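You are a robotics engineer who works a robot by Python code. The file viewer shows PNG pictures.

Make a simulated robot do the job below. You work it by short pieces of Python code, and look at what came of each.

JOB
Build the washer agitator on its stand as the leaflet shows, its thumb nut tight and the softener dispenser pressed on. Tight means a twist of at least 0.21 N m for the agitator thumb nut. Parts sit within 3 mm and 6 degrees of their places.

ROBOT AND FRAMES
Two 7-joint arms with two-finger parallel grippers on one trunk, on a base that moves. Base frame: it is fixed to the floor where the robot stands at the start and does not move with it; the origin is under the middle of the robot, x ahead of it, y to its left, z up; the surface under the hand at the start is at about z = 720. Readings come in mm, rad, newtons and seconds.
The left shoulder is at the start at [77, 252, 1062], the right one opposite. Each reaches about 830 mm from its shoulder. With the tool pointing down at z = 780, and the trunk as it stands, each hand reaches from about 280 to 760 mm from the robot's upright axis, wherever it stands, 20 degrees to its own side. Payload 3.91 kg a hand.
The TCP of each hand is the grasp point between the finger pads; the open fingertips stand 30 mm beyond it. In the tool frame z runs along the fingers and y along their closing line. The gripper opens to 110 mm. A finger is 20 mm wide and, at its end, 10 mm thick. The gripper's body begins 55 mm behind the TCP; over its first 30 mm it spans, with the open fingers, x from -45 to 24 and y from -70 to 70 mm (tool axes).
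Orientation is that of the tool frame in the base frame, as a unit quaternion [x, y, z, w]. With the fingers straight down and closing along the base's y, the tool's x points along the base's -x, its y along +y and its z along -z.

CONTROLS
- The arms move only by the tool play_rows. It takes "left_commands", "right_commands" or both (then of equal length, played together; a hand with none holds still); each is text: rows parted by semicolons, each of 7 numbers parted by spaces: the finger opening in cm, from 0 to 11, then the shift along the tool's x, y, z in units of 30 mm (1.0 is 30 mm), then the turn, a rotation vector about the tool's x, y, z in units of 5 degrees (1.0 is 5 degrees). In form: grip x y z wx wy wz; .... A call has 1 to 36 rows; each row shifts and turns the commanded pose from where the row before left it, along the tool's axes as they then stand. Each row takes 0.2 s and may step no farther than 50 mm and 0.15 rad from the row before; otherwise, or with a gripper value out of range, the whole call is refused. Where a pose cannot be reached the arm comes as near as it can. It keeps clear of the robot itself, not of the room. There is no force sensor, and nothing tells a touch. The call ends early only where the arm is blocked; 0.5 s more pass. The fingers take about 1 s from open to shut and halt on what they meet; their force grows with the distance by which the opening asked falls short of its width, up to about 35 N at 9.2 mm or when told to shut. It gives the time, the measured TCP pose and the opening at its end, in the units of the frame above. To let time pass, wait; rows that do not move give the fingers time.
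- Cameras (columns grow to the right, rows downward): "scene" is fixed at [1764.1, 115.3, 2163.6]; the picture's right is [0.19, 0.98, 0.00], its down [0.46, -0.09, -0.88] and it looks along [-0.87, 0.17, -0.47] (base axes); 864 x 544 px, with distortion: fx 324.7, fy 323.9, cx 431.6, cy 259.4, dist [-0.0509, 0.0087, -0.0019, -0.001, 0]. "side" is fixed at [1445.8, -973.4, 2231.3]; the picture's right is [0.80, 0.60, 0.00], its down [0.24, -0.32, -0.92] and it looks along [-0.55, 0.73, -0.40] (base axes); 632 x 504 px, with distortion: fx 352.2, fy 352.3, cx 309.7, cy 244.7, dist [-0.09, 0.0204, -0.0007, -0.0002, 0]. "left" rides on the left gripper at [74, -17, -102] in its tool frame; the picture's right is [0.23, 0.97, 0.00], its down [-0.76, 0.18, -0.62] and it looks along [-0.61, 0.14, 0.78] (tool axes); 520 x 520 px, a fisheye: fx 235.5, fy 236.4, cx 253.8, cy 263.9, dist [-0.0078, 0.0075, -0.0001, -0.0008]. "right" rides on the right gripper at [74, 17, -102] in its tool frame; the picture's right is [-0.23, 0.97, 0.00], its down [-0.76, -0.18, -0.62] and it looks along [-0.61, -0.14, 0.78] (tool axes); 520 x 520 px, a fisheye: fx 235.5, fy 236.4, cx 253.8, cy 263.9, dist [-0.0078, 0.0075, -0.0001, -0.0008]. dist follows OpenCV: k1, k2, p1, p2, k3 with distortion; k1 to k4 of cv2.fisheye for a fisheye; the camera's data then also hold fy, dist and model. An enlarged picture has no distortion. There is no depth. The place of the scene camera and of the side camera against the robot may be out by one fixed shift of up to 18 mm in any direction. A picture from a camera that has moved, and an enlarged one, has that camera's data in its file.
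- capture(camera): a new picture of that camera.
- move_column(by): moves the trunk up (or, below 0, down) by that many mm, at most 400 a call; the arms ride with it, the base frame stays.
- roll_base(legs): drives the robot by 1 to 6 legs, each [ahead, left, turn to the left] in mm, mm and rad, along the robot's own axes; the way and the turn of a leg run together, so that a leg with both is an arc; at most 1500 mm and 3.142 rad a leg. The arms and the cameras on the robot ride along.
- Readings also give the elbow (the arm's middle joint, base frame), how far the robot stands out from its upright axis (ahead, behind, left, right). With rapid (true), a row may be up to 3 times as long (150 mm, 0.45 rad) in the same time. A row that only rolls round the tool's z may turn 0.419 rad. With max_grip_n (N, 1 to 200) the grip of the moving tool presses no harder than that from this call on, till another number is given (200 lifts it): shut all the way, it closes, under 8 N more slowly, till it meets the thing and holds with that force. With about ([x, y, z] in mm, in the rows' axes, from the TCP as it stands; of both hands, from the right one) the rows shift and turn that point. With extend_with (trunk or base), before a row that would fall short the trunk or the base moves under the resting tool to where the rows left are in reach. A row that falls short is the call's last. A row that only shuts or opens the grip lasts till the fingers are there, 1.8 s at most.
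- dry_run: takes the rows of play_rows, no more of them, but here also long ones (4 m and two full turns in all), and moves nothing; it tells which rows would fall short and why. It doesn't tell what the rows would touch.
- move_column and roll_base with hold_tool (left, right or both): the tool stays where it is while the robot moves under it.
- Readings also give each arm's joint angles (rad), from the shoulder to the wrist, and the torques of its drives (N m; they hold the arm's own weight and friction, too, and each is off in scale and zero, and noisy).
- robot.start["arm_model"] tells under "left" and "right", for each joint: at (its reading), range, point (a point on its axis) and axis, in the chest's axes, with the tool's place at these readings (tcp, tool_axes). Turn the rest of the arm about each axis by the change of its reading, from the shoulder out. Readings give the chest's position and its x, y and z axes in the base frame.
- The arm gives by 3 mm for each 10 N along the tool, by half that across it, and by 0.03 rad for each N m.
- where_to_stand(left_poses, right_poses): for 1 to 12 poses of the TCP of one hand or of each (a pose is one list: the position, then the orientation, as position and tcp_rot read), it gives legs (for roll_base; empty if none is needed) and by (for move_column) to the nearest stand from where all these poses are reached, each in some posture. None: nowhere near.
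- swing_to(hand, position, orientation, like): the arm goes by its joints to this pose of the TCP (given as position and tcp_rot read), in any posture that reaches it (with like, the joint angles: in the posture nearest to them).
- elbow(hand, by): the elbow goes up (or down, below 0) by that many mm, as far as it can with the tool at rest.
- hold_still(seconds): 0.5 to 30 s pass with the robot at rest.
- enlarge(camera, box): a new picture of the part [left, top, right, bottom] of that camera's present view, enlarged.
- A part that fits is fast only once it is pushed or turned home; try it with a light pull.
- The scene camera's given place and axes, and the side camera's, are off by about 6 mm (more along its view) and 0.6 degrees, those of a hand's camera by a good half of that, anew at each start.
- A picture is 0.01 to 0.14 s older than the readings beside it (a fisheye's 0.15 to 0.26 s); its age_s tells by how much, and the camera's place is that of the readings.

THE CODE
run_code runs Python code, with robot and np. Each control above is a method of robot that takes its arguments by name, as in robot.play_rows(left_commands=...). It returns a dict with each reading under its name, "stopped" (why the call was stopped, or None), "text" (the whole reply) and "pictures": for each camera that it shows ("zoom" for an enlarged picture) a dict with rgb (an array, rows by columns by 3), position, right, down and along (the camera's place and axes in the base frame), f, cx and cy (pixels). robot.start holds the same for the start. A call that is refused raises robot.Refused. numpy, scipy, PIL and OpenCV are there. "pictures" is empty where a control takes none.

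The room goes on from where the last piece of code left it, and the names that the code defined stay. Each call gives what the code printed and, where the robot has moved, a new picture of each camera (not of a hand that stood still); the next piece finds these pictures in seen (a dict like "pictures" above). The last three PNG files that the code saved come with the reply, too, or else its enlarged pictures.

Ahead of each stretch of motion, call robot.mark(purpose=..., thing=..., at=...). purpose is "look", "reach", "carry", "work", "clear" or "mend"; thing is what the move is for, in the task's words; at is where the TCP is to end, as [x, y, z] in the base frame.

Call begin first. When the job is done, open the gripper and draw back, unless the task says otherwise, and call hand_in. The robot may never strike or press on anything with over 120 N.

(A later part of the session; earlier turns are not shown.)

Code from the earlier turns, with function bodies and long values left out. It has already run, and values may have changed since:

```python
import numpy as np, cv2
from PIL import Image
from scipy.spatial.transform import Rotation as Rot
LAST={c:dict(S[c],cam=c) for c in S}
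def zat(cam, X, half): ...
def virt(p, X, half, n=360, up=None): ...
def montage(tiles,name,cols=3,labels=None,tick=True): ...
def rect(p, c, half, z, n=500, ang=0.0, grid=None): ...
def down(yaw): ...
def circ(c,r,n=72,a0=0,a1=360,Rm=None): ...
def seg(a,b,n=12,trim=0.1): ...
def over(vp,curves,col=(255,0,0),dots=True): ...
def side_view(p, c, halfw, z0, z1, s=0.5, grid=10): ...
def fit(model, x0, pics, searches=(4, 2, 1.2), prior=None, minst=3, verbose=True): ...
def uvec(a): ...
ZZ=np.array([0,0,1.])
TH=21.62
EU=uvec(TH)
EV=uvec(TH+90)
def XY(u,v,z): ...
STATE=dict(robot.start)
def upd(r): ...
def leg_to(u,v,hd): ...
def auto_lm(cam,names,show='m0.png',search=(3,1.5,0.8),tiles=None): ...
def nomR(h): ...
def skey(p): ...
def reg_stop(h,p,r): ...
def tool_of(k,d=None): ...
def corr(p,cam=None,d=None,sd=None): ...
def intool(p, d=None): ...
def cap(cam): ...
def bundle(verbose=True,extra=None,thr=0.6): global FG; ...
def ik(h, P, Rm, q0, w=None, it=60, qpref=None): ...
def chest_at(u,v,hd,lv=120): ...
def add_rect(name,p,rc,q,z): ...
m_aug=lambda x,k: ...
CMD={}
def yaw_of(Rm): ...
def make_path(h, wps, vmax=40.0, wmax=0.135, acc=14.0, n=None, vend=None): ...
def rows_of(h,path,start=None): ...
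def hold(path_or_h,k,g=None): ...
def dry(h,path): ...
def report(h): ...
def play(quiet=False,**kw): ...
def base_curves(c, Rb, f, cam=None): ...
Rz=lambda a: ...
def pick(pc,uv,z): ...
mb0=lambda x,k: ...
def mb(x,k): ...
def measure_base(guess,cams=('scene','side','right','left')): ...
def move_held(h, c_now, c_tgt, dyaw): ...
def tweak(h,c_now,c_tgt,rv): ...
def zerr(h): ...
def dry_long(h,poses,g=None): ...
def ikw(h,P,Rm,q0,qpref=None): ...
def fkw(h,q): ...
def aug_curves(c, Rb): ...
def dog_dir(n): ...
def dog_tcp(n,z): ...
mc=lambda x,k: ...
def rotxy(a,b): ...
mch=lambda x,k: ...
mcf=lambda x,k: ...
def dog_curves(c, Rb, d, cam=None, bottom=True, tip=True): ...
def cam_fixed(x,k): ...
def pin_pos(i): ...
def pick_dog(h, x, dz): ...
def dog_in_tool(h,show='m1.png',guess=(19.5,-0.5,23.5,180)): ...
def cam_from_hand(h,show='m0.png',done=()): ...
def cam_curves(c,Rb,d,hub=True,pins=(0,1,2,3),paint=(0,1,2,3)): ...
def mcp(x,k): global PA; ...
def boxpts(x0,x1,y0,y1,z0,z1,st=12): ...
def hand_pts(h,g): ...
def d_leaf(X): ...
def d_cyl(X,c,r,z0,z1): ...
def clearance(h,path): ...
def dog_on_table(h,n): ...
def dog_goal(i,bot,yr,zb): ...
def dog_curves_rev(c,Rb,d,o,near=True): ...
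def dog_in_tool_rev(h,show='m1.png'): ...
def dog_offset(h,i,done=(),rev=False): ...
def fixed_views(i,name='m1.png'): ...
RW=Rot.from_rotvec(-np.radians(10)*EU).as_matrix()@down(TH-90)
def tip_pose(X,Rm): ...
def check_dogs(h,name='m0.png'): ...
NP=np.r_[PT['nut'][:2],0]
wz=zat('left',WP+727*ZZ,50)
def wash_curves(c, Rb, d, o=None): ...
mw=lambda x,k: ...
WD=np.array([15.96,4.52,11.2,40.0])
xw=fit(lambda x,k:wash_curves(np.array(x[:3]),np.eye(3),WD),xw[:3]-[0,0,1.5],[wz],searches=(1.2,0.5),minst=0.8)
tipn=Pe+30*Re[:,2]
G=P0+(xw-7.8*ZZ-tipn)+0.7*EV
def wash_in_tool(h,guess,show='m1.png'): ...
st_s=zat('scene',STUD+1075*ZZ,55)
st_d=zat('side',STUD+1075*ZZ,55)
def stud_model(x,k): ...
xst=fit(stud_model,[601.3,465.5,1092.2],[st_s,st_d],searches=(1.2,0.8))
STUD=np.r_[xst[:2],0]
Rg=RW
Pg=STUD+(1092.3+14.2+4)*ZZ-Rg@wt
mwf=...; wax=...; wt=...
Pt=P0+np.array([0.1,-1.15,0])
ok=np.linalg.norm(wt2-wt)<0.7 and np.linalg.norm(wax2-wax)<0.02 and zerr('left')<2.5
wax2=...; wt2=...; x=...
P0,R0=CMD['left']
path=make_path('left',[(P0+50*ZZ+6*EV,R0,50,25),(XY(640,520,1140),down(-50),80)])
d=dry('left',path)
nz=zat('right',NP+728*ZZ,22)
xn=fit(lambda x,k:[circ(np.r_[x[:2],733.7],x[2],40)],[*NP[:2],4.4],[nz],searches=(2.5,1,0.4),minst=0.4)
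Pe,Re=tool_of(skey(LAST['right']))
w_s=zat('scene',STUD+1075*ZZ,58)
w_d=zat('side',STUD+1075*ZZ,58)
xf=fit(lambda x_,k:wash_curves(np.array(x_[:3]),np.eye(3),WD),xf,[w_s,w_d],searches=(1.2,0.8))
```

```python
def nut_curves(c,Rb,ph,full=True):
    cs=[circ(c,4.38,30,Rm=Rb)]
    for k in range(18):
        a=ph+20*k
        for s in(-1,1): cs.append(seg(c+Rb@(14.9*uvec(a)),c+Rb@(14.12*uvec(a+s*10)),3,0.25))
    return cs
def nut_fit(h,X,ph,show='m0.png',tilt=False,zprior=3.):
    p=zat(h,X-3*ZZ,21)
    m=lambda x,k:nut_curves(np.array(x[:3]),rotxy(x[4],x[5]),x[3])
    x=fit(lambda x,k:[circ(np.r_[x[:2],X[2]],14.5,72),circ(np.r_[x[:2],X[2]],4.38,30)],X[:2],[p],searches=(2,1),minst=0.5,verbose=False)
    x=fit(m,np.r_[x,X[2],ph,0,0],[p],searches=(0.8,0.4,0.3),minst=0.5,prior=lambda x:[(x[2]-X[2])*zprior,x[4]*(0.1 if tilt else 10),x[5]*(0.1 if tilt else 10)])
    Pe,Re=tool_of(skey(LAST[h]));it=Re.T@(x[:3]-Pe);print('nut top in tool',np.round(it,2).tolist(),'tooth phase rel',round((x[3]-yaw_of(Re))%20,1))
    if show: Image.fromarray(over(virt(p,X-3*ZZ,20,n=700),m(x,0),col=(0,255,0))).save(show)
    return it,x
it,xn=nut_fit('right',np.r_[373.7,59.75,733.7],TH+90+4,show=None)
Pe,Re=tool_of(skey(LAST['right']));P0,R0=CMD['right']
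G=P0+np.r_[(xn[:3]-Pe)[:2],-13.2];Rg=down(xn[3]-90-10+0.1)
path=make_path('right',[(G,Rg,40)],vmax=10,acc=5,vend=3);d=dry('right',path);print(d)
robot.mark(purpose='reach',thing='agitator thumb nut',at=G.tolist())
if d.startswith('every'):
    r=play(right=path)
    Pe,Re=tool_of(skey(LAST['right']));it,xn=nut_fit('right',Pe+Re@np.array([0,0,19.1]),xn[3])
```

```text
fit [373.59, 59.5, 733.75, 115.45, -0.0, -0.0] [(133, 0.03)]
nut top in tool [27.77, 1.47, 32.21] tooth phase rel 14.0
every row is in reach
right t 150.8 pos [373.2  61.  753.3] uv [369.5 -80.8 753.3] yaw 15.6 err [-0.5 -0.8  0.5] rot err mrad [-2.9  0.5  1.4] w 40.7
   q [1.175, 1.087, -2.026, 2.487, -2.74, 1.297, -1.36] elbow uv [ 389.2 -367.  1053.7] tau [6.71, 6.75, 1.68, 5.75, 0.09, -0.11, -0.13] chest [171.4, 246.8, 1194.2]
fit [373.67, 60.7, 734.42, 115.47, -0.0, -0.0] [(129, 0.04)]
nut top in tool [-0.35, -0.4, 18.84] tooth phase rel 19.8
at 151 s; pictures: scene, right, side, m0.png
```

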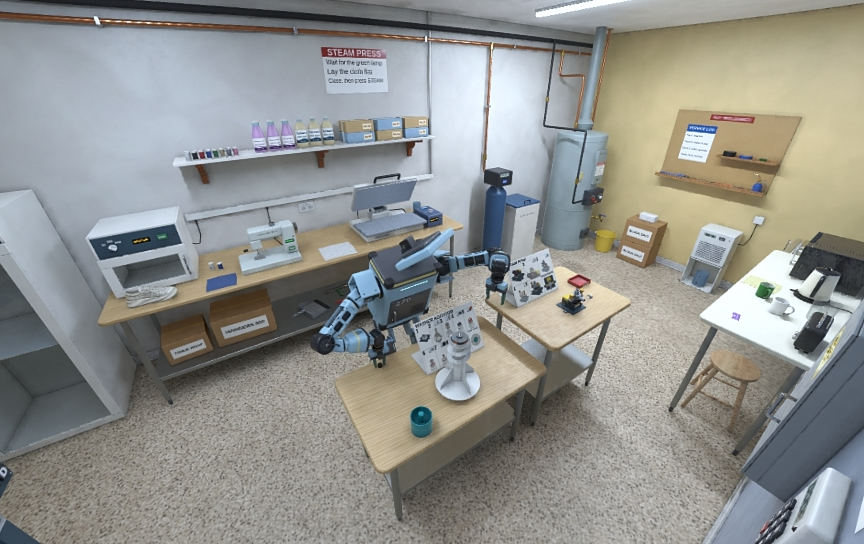

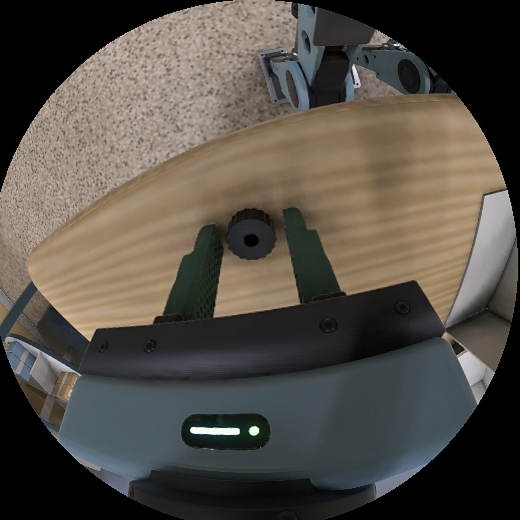

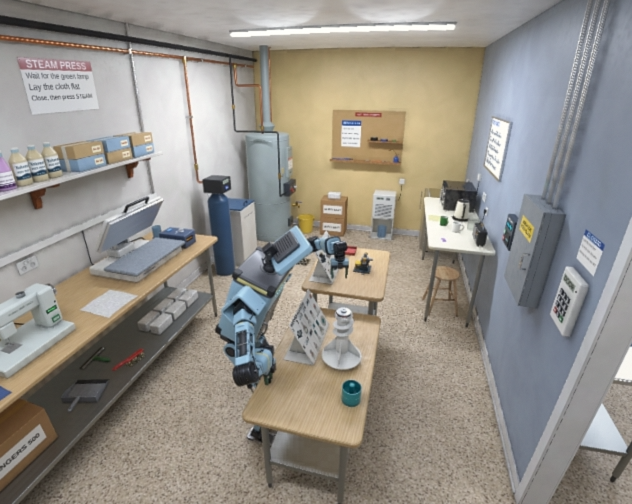

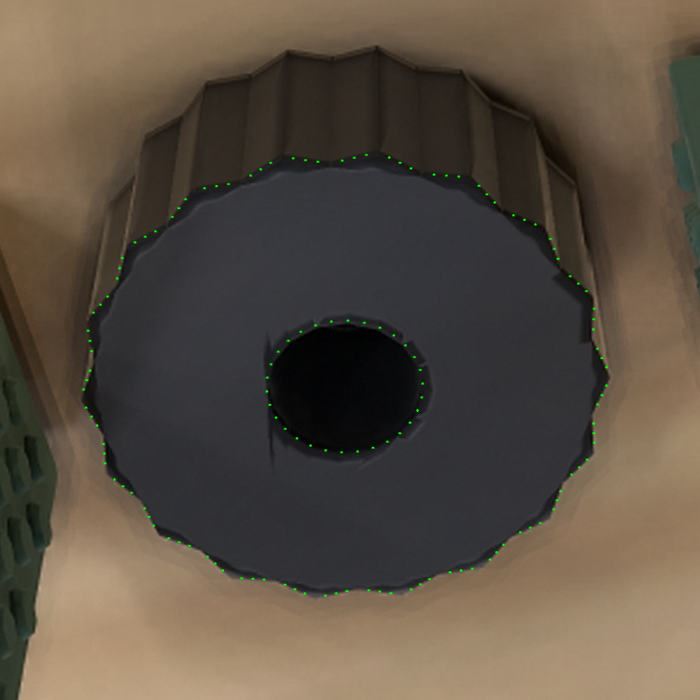

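```python
P0,R0=CMD['right'];G=P0+R0@np.array([-0.3,-0.15,0])
r=play(right=[(G,R0,36),(G,R0,0)],max_grip_n=17)
Pe,Re=tool_of(skey(LAST['right']));it,xn=nut_fit('right',Pe+Re@np.array([0,0,18.9]),xn[3],show=None)
STUD=np.array([601.15,465.55,0])
Rg=down(76);Pg=STUD+(1092.2+3+14)*ZZ-Rg@it
path=make_path('right',[(G+45*EU+24*ZZ,down(18),0,20),(XY(540,-90,880),down(35),0,90),(XY(660,40,1160),down(60),0,110),(np.r_[Pg[:2],1150],Rg,0,14),(Pg,Rg,0)],vend=4,vmax=44)
d=dry('right',path);print(len(path),d);clearance('right',path)
robot.mark(purpose='carry',thing='agitator thumb nut',at=(Pg-5*ZZ).tolist())
if d.startswith('every') and 27<STATE['right_gripper_width']<31:
    r=play(right=path);print([l for l in r['text'].split('\n') if 'allow' in l])
    Pe,Re=tool_of(skey(LAST['right']));it,xn=nut_fit('right',Pe+Re@it,yaw_of(Re)+100,tilt=True,show='m2.png')
    cap('scene');cap('side');n_s=zat('scene',STUD+1095*ZZ,50);n_d=zat('side',STUD+1095*ZZ,50)
    montage([side_view(p,STUD,24,1060,1125,s=0.09,grid=5) for p in (n_s,n_d)],'m1.png',cols=2)
    wz=zat('right',STUD+1075*ZZ,50)
    xw=fit(lambda x,k:[circ(np.array(x[:3])-11.2*ZZ,40,100),circ(np.array(x[:3])-22.7*ZZ,43.24,100)],STUD+1081.7*ZZ,[wz],searches=(2.5,1.2,0.5));print('cover - nut',xw-xn[:3])
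    Image.fromarray(over(virt(wz,STUD+1075*ZZ,50,n=700),wash_curves(xw,np.eye(3),WD),col=(0,255,0))).save('m0.png')
```

```text
right t 152.1 pos [373.7  61.  753.3] uv [369.9 -81.  753.3] yaw 15.7 err [-0.3 -0.8  0.5] rot err mrad [-2.9  0.5  2.6] w 29.2
   q [1.175, 1.089, -2.026, 2.485, -2.738, 1.295, -1.361] elbow uv [ 389.8 -370.6 1053.4] tau [6.22, 6.87, 2.33, 5.39, 0.08, -0.08, -0.11] chest [171.4, 246.7, 1194.2]
fit [373.95, 60.73, 733.15, 115.66, -0.0, 0.0] [(105, 0.05)]
nut top in tool [-0.16, -0.25, 20.15] tooth phase rel 20.0
24 every row is in reach
min clearance: hand-leaflet, arm-leaflet, stud, auger [138.7 132.5   6.4  40.4] at rows [ 3  2 23 23] of 24
right t 157.2 pos [ 600.8  466.  1129.9] uv [ 730.2  211.9 1129.9] yaw 76.0 err [-0.1  0.5  0.6] rot err mrad [-4.8  3.4 -0.2] w 29.2
   q [2.143, 0.009, -1.459, 1.183, -1.417, 1.754, -2.889] elbow uv [ 592.7  -56.7 1259.9] tau [19.18, 3.61, 7.56, -1.28, -0.04, -0.17, -0.03] chest [171.3, 247.7, 1197.5]
["right joints allow a turn about the tool's z of: [6.109, 0.0]"]
fit [600.97, 466.03, 1109.76, 176.1, -0.46, 0.55] [(113, 0.05)]
nut top in tool [-0.19, -0.22, 20.14] tooth phase rel 0.1
fit [601.41, 465.27, 1081.32] [(94, 0.05)]
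cover - nut [  0.4  -0.8 -28.4]
at 157 s; pictures: scene, right, side, m2.png, m1.png, m0.png
```

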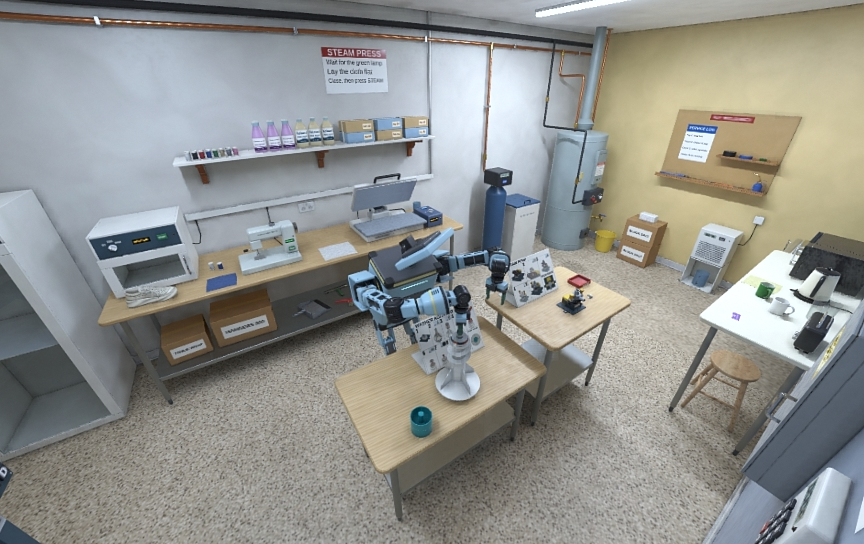

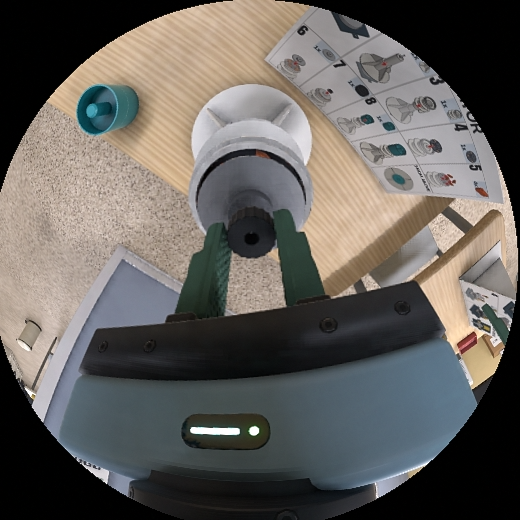

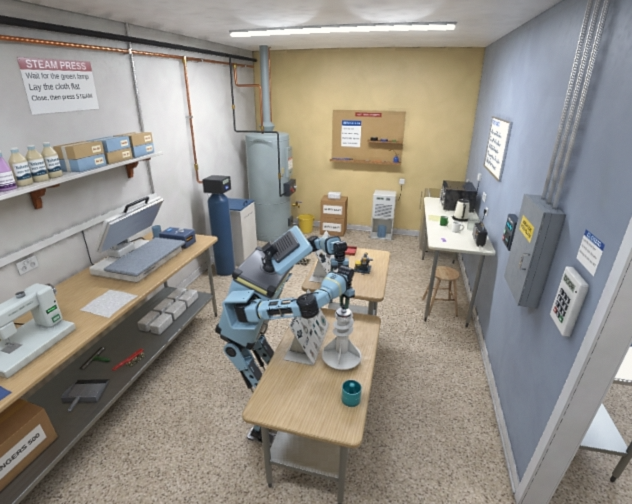

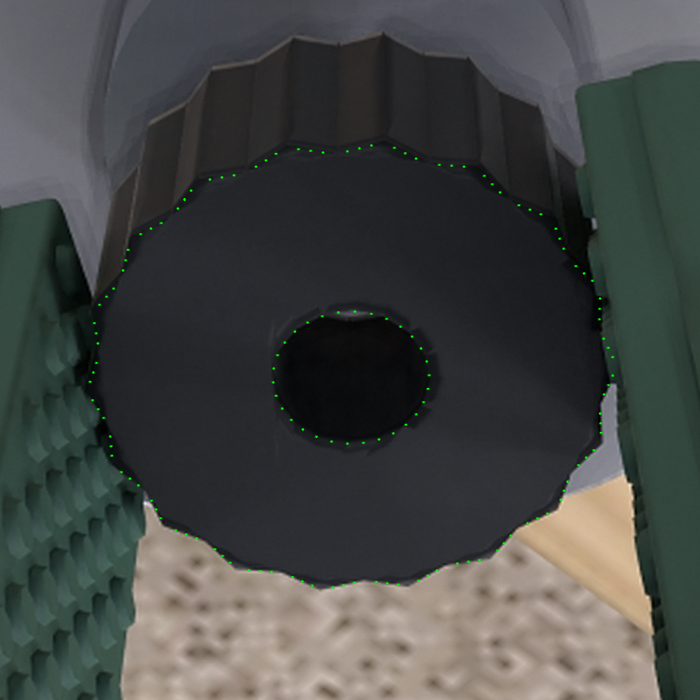

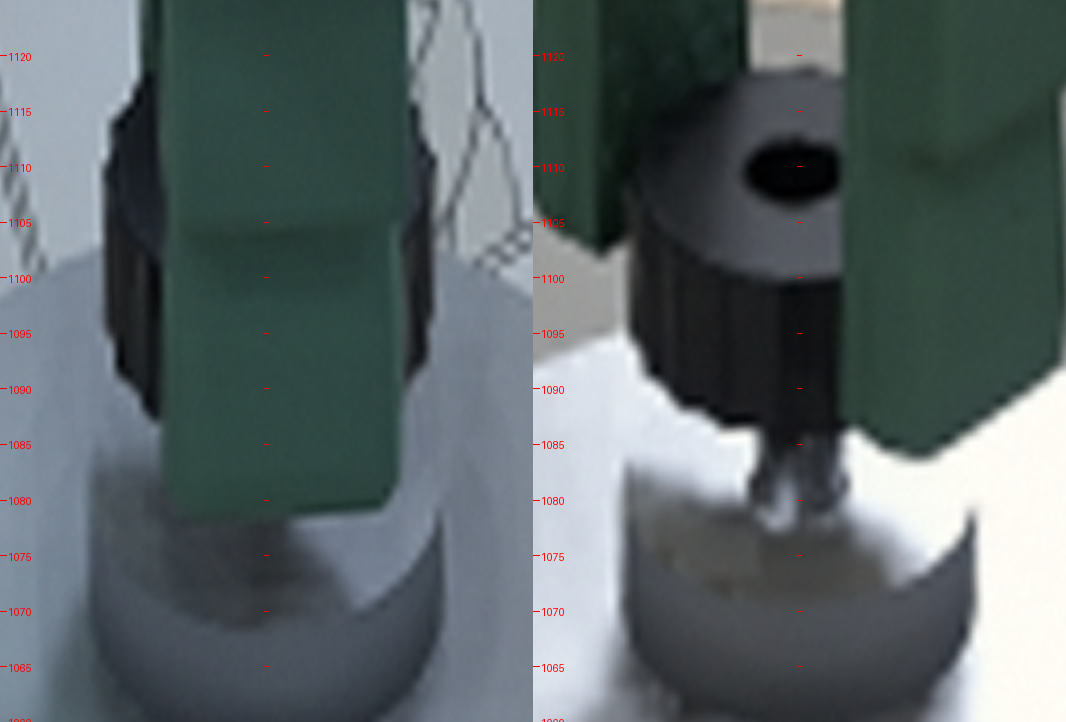

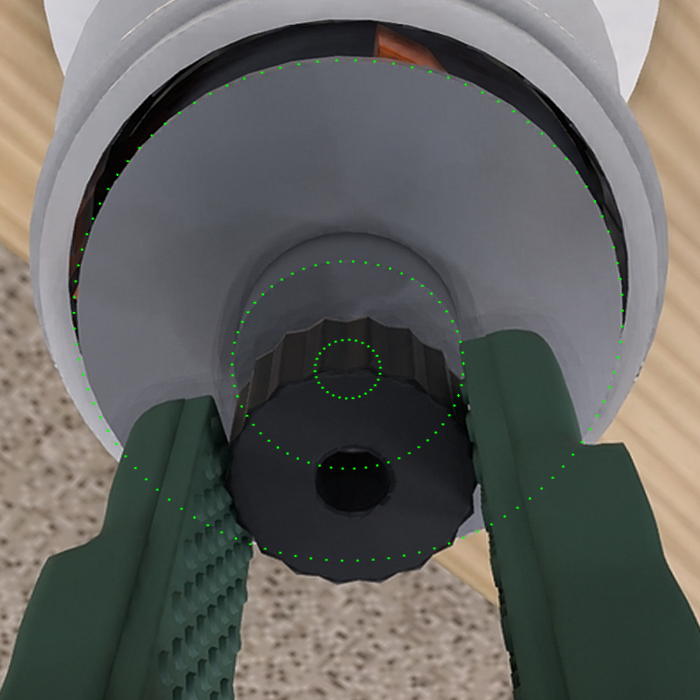

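```python
def nut_fixed(z0,show='m1.png'):
    cap('scene');cap('side');ps=[zat(c,STUD+1095*ZZ,50) for c in('scene','side')]
    if show: montage([side_view(p,STUD,24,1060,1120,s=0.09,grid=5) for p in ps],show,cols=2)
    return ps
def nut_state(show=None):
    Pe,Re=tool_of(skey(LAST['right']));wz=zat('right',STUD+1075*ZZ,50)
    xw=fit(lambda x,k:[circ(np.array(x[:3])-11.2*ZZ,40,100),circ(np.array(x[:3])-22.7*ZZ,43.24,100)],STUD+1081.7*ZZ,[wz],searches=(2.5,1.2,0.5),verbose=False)
    print('cover top in tool',np.round(Re.T@(xw-Pe),2).tolist())
    return Re.T@(xw-Pe)
P0,R0=CMD['right'];Pt,Rt=tweak('right',xn[:3],xn[:3]+np.array([0.85,-0.65,0]),[0.002,-0.002,0])
r=play(right=make_path('right',[(Pt-1.2*ZZ,Rt,0,1.0),(Pt-6.5*ZZ,Rt,0)],vmax=2.5,acc=2))
Pe,Re=tool_of(skey(LAST['right']));it,xn=nut_fit('right',Pe+Re@it,yaw_of(Re)+100,tilt=True,show='m2.png',zprior=1)
nut_state();ps=nut_fixed(0)
```

```text
right t 158.3 pos [ 602.   464.  1125.4] uv [ 730.6  209.5 1125.4] yaw 75.9 err [ 0.4 -0.8  2.5] rot err mrad [ 1.3 -1.2 -1.9] w 29.2
   q [2.136, 0.021, -1.463, 1.204, -1.426, 1.742, -2.882] elbow uv [ 594.8  -63.9 1254.8] tau [17.66, 2.27, 5.93, -1.23, 0.07, 0.06, -0.04] chest [171.1, 247.6, 1197.5]
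fit [601.97, 463.4, 1106.35, 175.38, 0.92, -0.33] [(128, 0.04)]
nut top in tool [0.67, -0.03, 19.04] tooth phase rel 19.5
cover top in tool [-0.64, 0.18, 43.39]
at 158 s; pictures: scene, right, side, m2.png, m1.png
```

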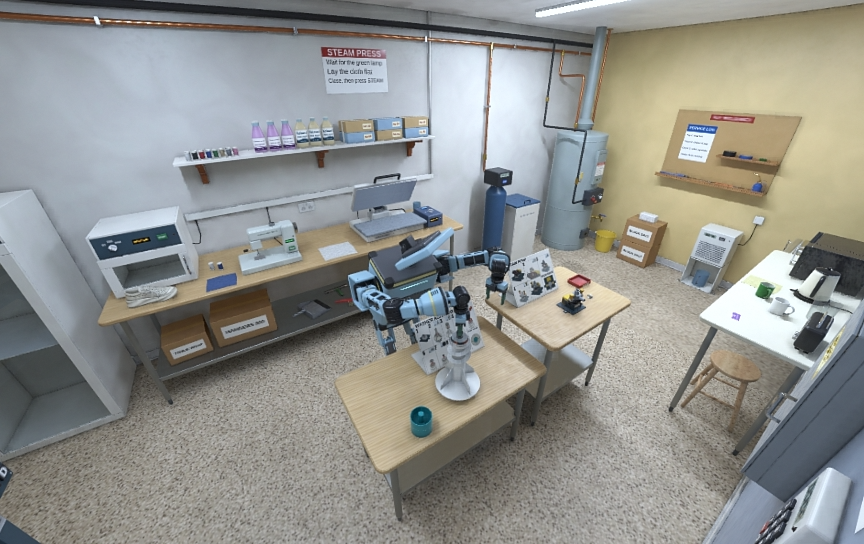

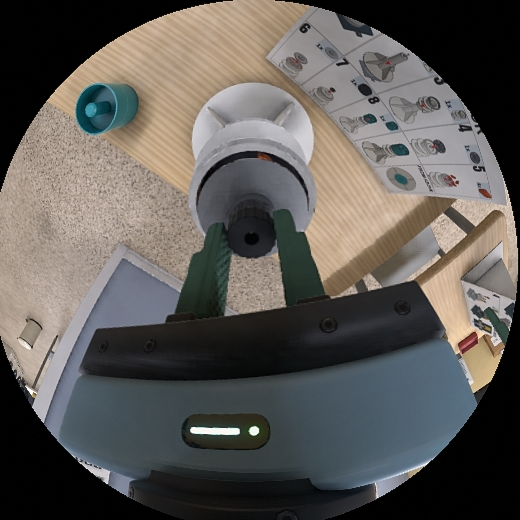

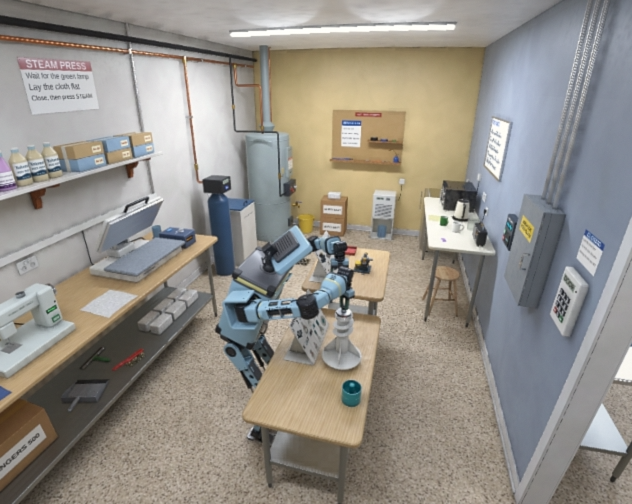

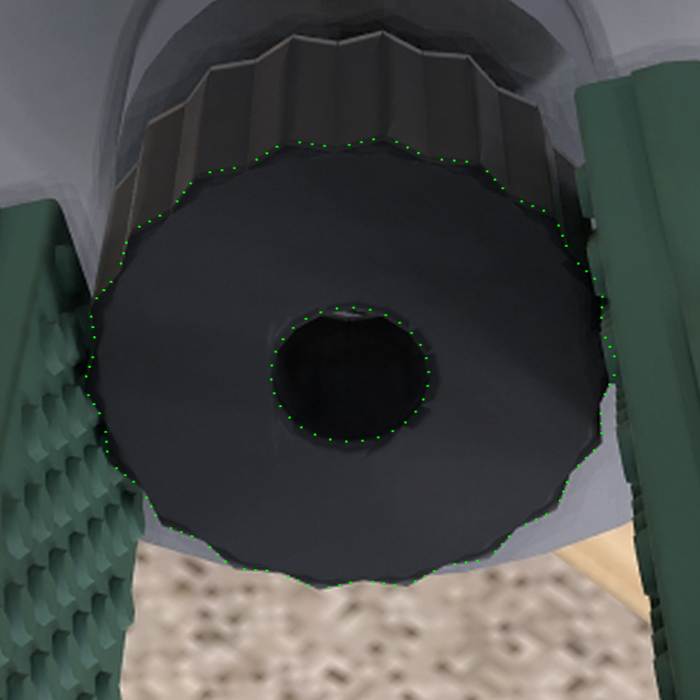

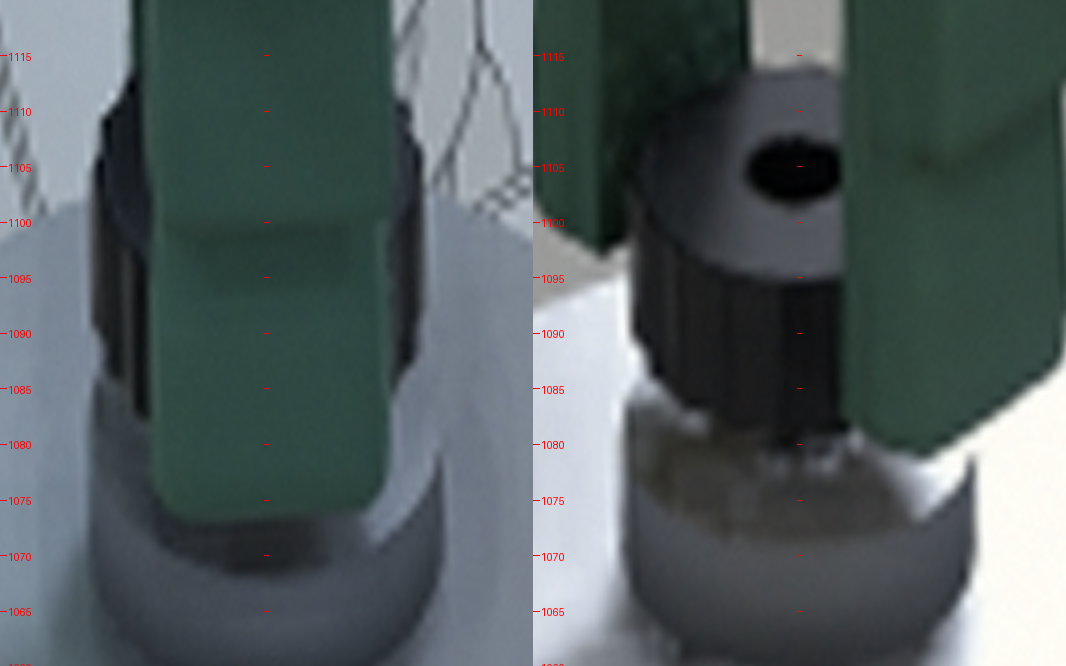

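```python
P0,R0=CMD['right']
r=play(right=[(P0+np.array([0.1,0.35,0.3]),R0,0),(P0+np.array([0.15,0.7,0]),R0,0)])
Pe,Re=tool_of(skey(LAST['right']));it,xn=nut_fit('right',Pe+Re@np.array([0.2,-0.1,19.5]),yaw_of(Re)+100,tilt=True,show=None,zprior=1)
nut_state();ps=nut_fixed(0)
```

```text
right t 159.3 pos [ 601.4  465.7 1123.5] uv [ 730.7  211.4 1123.5] yaw 75.9 err [-0.5  0.2  0.6] rot err mrad [-1.4 -0.6 -0.9] w 29.2
   q [2.133, 0.016, -1.464, 1.201, -1.428, 1.74, -2.883] elbow uv [ 595.8  -59.3 1258.4] tau [19.86, 3.59, 7.51, -1.71, 0.07, 0.04, -0.03] chest [171.3, 247.6, 1197.5]
fit [601.38, 465.2, 1104.0, 175.6, 1.38, -0.78] [(124, 0.03)]
nut top in tool [0.51, -0.09, 19.45] tooth phase rel 19.7
cover top in tool [0.3, -0.04, 40.65]
at 159 s; pictures: scene, side, m1.png
```

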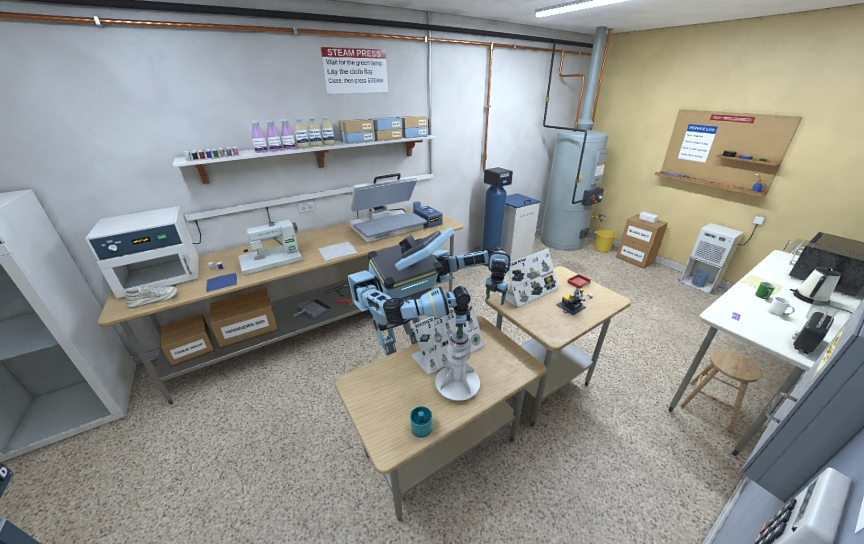

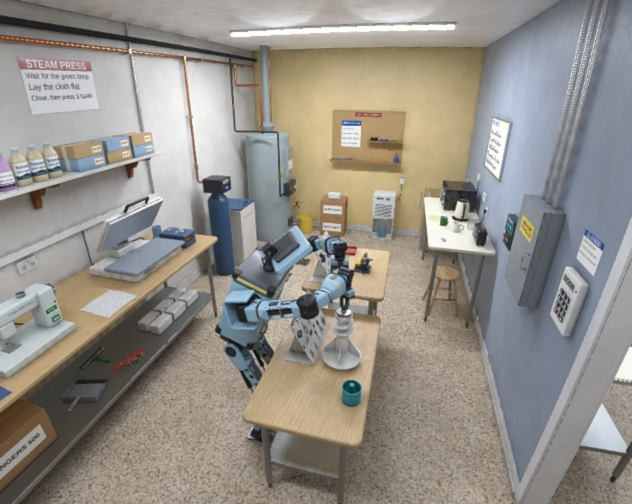

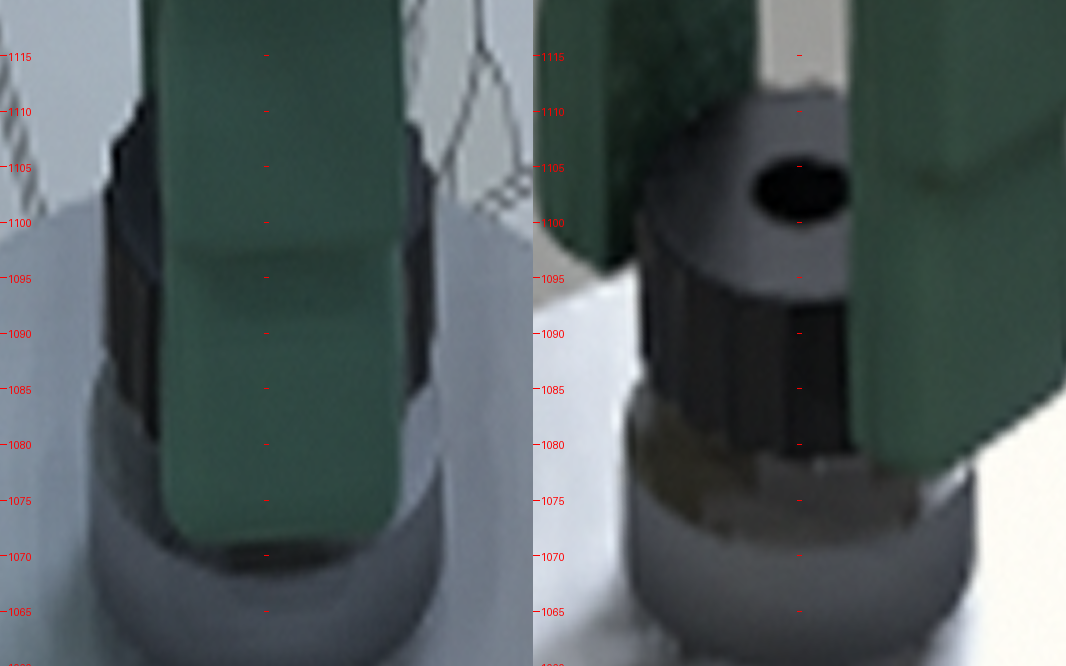

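```python
P0,R0=CMD['right']
r=play(right=make_path('right',[(P0+np.array([0,-0.15,-3.2]),R0,0)],vmax=1.5,acc=1.5))
Pe,Re=tool_of(skey(LAST['right']));it,xn=nut_fit('right',Pe+Re@np.array([0.2,-0.1,19.5]),yaw_of(Re)+100,tilt=True,show='m2.png',zprior=1)
nut_state();ps=nut_fixed(0)
```

```text
right t 160.3 pos [ 600.9  465.7 1120.9] uv [ 730.2  211.5 1120.9] yaw 75.9 err [-0.9  0.4  1.2] rot err mrad [-0.7 -0.4 -1.3] w 29.2
   q [2.129, 0.017, -1.468, 1.204, -1.431, 1.737, -2.882] elbow uv [ 594.7  -62.7 1255.6] tau [18.16, 2.83, 6.5, -1.39, -0.02, -0.22, -0.02] chest [171.2, 247.5, 1197.5]
fit [601.07, 465.45, 1101.37, 175.76, -1.04, 1.05] [(117, 0.03)]
nut top in tool [0.25, -0.18, 19.5] tooth phase rel 19.8
cover top in tool [0.22, -0.19, 38.84]
at 160 s; pictures: scene, side, m2.png, m1.png
```

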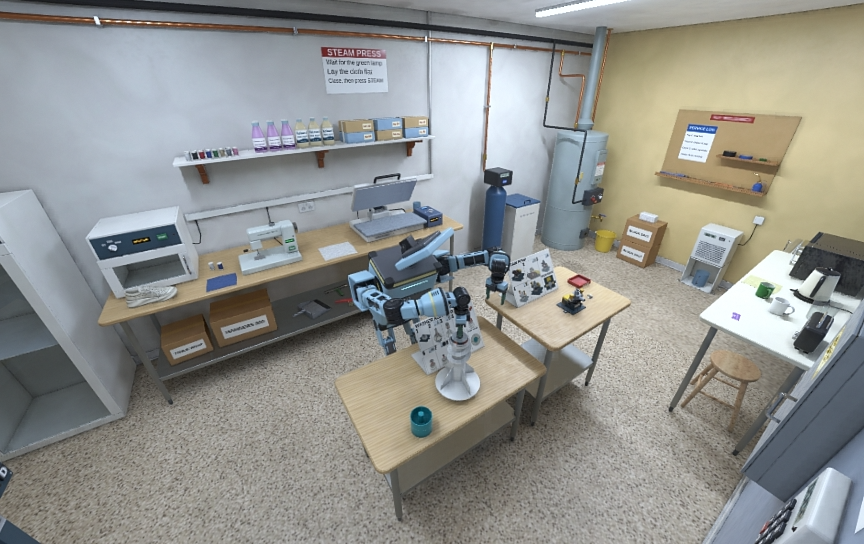

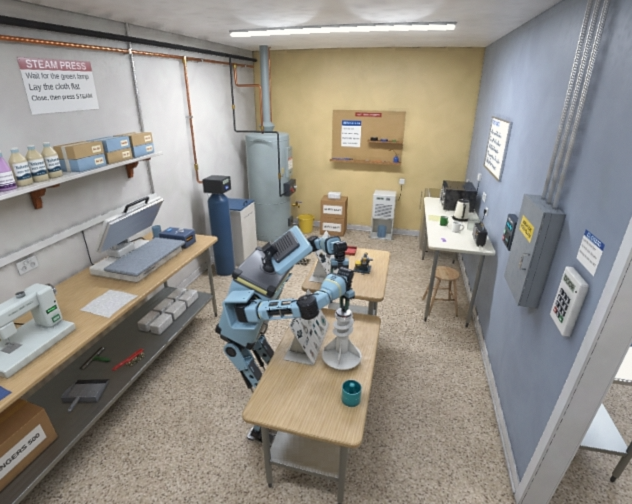

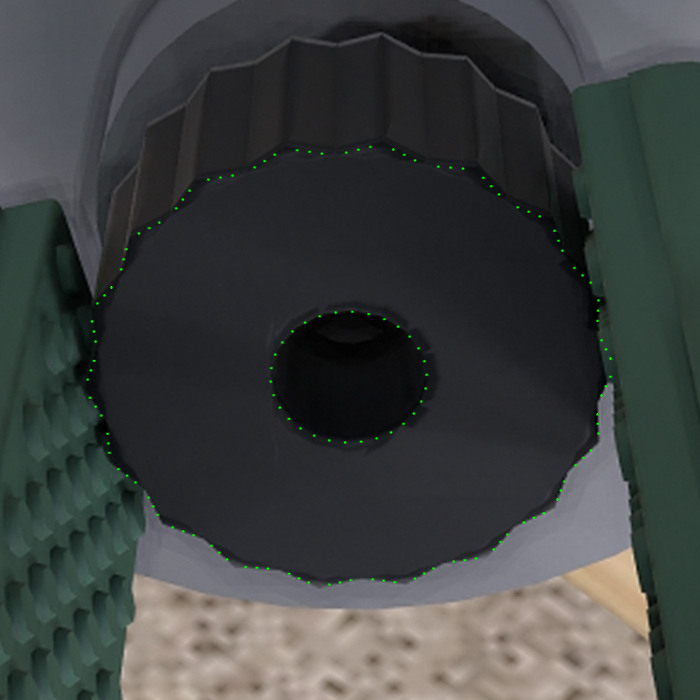

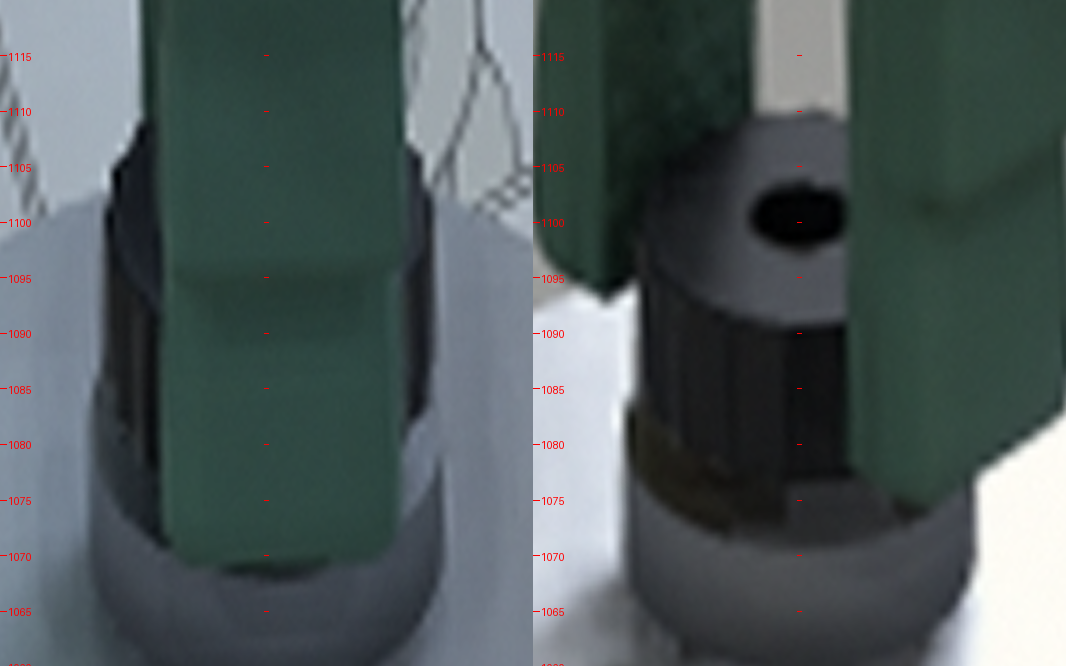

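```python
def roll_path(h,ang,g,step=0.40,start=None):
    P,Rm=start or CMD[h];n=int(np.ceil(abs(ang)/step+1.0));w=np.ones(n)
    if n>2: w[0]=w[-1]=0.5
    a=np.cumsum(w)/w.sum()*ang
    return [(P,Rm@Rot.from_rotvec([0,0,x]).as_matrix(),g) for x in a]
def nut_height():
    cap('scene');cap('side');ps=[zat(c,STUD+1095*ZZ,50) for c in('scene','side')]
    montage([side_view(p,STUD,24,1060,1115,s=0.09,grid=5) for p in ps],'m1.png',cols=2)
robot.mark(purpose='work',thing='agitator thumb nut',at=[601.2,465.5,1115])
P0,R0=CMD['right'];path=[(P0-0.8*ZZ,R0,0)];path+=roll_path('right',np.pi,0,step=0.3,start=path[0][:2])
r=play(right=path);print([l for l in r['text'].split('\n') if 'allow' in l])
Pe,Re=tool_of(skey(LAST['right']));it,xn=nut_fit('right',Pe+Re@np.array([0.2,-0.1,19.5]),yaw_of(Re)+100,tilt=True,show='m2.png',zprior=1)
nut_state();nut_height()
```

```text
right t 163.3 pos [ 601.5  465.2 1119.9] uv [ 730.6  210.8 1119.9] yaw -104.2 err [-0.3 -0.1  1. ] rot err mrad [-1.4  4.  -3.5] w 29.2
   q [2.265, 0.017, -1.662, 1.203, -1.239, 1.609, 0.23] elbow uv [ 585.6  -62.2 1291. ] tau [18.28, 2.99, 5.95, -2.23, 0.13, -0.17, 0.04] chest [170.7, 247.1, 1194.2]
["right joints allow a turn about the tool's z of: [2.967, -3.142]"]
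fit [601.35, 465.38, 1100.31, -4.38, 1.92, -1.03] [(113, 0.04)]
nut top in tool [0.15, -0.19, 19.54] tooth phase rel 19.8
cover top in tool [0.32, -0.03, 37.82]
at 163 s; pictures: scene, right, side, m2.png, m1.png
```

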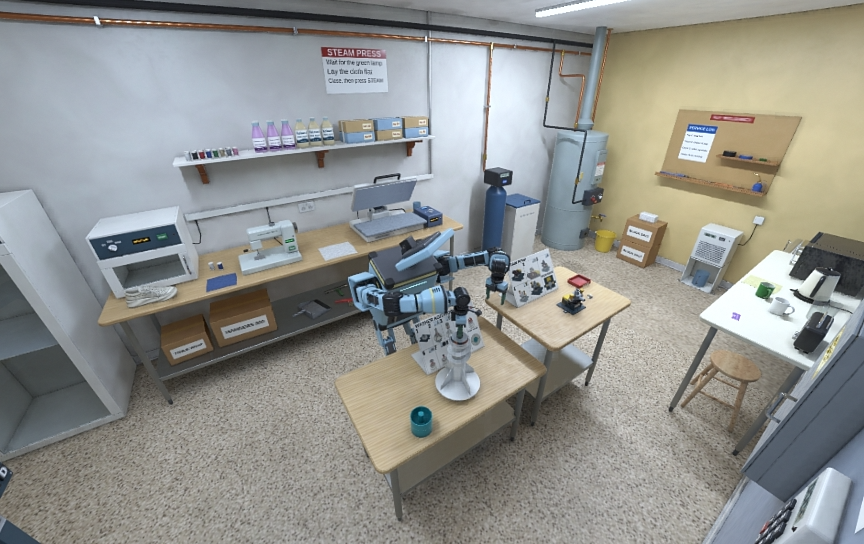

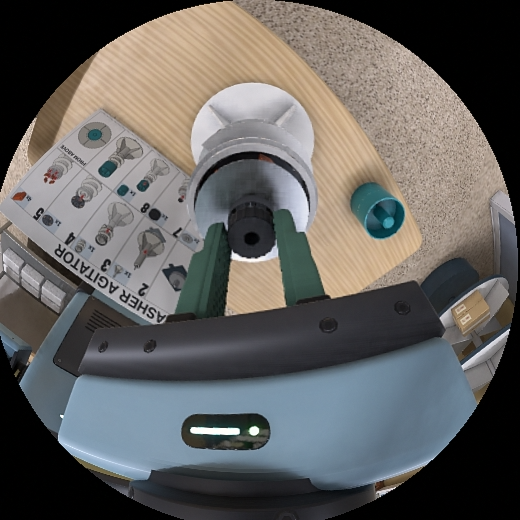

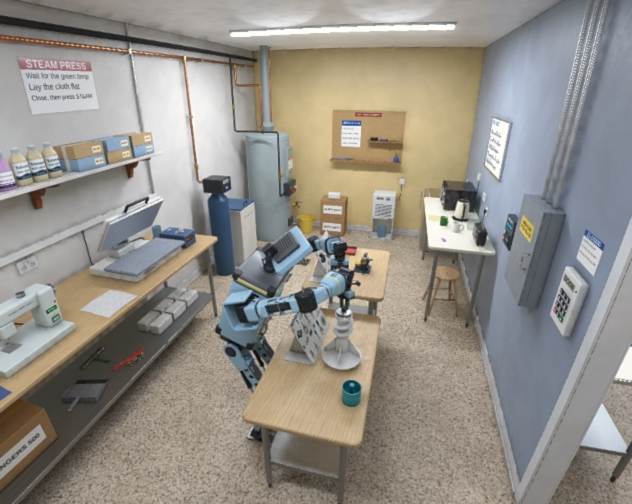

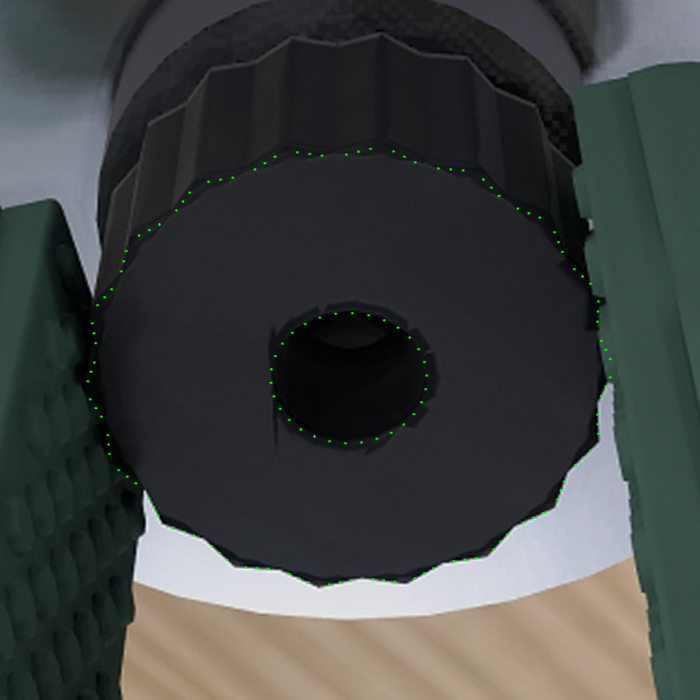

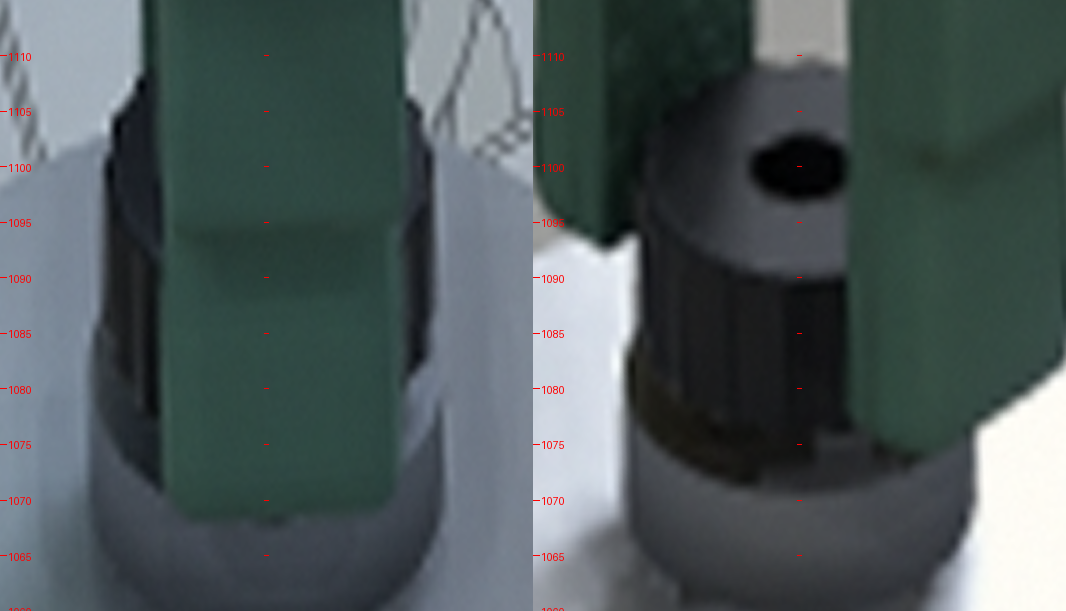

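```python
def nut_report():
    Pe,Re=tool_of(skey(LAST['right']))
    it,xn=nut_fit('right',Pe+Re@np.array([0.1,-0.1,19.5]),yaw_of(Re)+100,tilt=False,show='m2.png',zprior=0.5)
    c=nut_state();print('gap under nut',round(c[2]-it[2]-14,2));return it,xn,c
r=play(right=roll_path('right',2.6,0))
nut_report()
STROKE=np.radians(320)
def rewind(ang=STROKE):
    path=hold('right',1,36);path+=roll_path('right',-ang,36);path+=hold(path,1,0);return play(right=path)
rewind();nut_report()
P0,R0=CMD['right'];path=[(P0-1.1*ZZ,R0,0)];path+=roll_path('right',STROKE,0,start=path[0][:2])
r=play(right=path);nut_report();nut_height()
```

```text
right t 165.2 pos [ 601.4  465.2 1119.6] uv [ 730.5  210.9 1119.6] yaw 106.9 err [-0.4 -0.1  0.8] rot err mrad [ 0.5  0.5 -1.5] w 29.2
   q [2.457, -0.026, -1.955, 1.208, -0.951, 1.424, 2.74] elbow uv [ 564.5  -51.1 1336.2] tau [17.79, 4.19, 4.95, -4.14, 0.25, 0.02, 0.05] chest [172.2, 248.0, 1191.8]
fit [601.61, 465.88, 1098.93, 206.82, -0.0, -0.0] [(107, 0.06)]
nut top in tool [-0.54, -0.31, 20.68] tooth phase rel 19.9
cover top in tool [0.27, -0.22, 37.87]
gap under nut 3.18
right t 169.8 pos [ 601.6  464.1 1117.5] uv [ 730.3  209.8 1117.5] yaw 67.2 err [-0.2 -1.2 -1.3] rot err mrad [ 1.7 -0.4  3.8] w 29.1
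   q [2.164, 0.024, -1.497, 1.216, -1.396, 1.714, -2.724] elbow uv [ 595.   -63.6 1257. ] tau [19.57, 3.14, 7.39, -2.31, 0.14, -0.12, -0.07] chest [172.4, 248.1, 1191.3]
fit [601.48, 463.72, 1100.12, 166.55, 0.0, -0.0] [(126, 0.04)]
nut top in tool [0.47, 0.02, 17.39] tooth phase rel 19.3
cover top in tool [-0.06, -0.34, 36.23]
gap under nut 4.84
right t 173.5 pos [ 601.1  464.8 1116.7] uv [ 730.1  210.6 1116.7] yaw 107.3 err [-0.7 -0.5 -1.1] rot err mrad [-1.7  2.5  5.3] w 28.6
   q [2.429, -0.019, -1.932, 1.21, -0.983, 1.435, 2.745] elbow uv [ 568.   -49.5 1331.1] tau [19.73, 6.03, 6.5, -5.49, -0.06, -0.04, 0.05] chest [172.3, 246.9, 1194.6]
fit [601.16, 466.87, 1096.12, 206.93, -0.0, 0.0] [(114, 0.1)]
nut top in tool [-1.92, -0.64, 20.55] tooth phase rel 19.6
cover top in tool [-0.01, -0.22, 35.16]
gap under nut 0.61
at 173 s; pictures: scene, right, side, m2.png, m1.png
```

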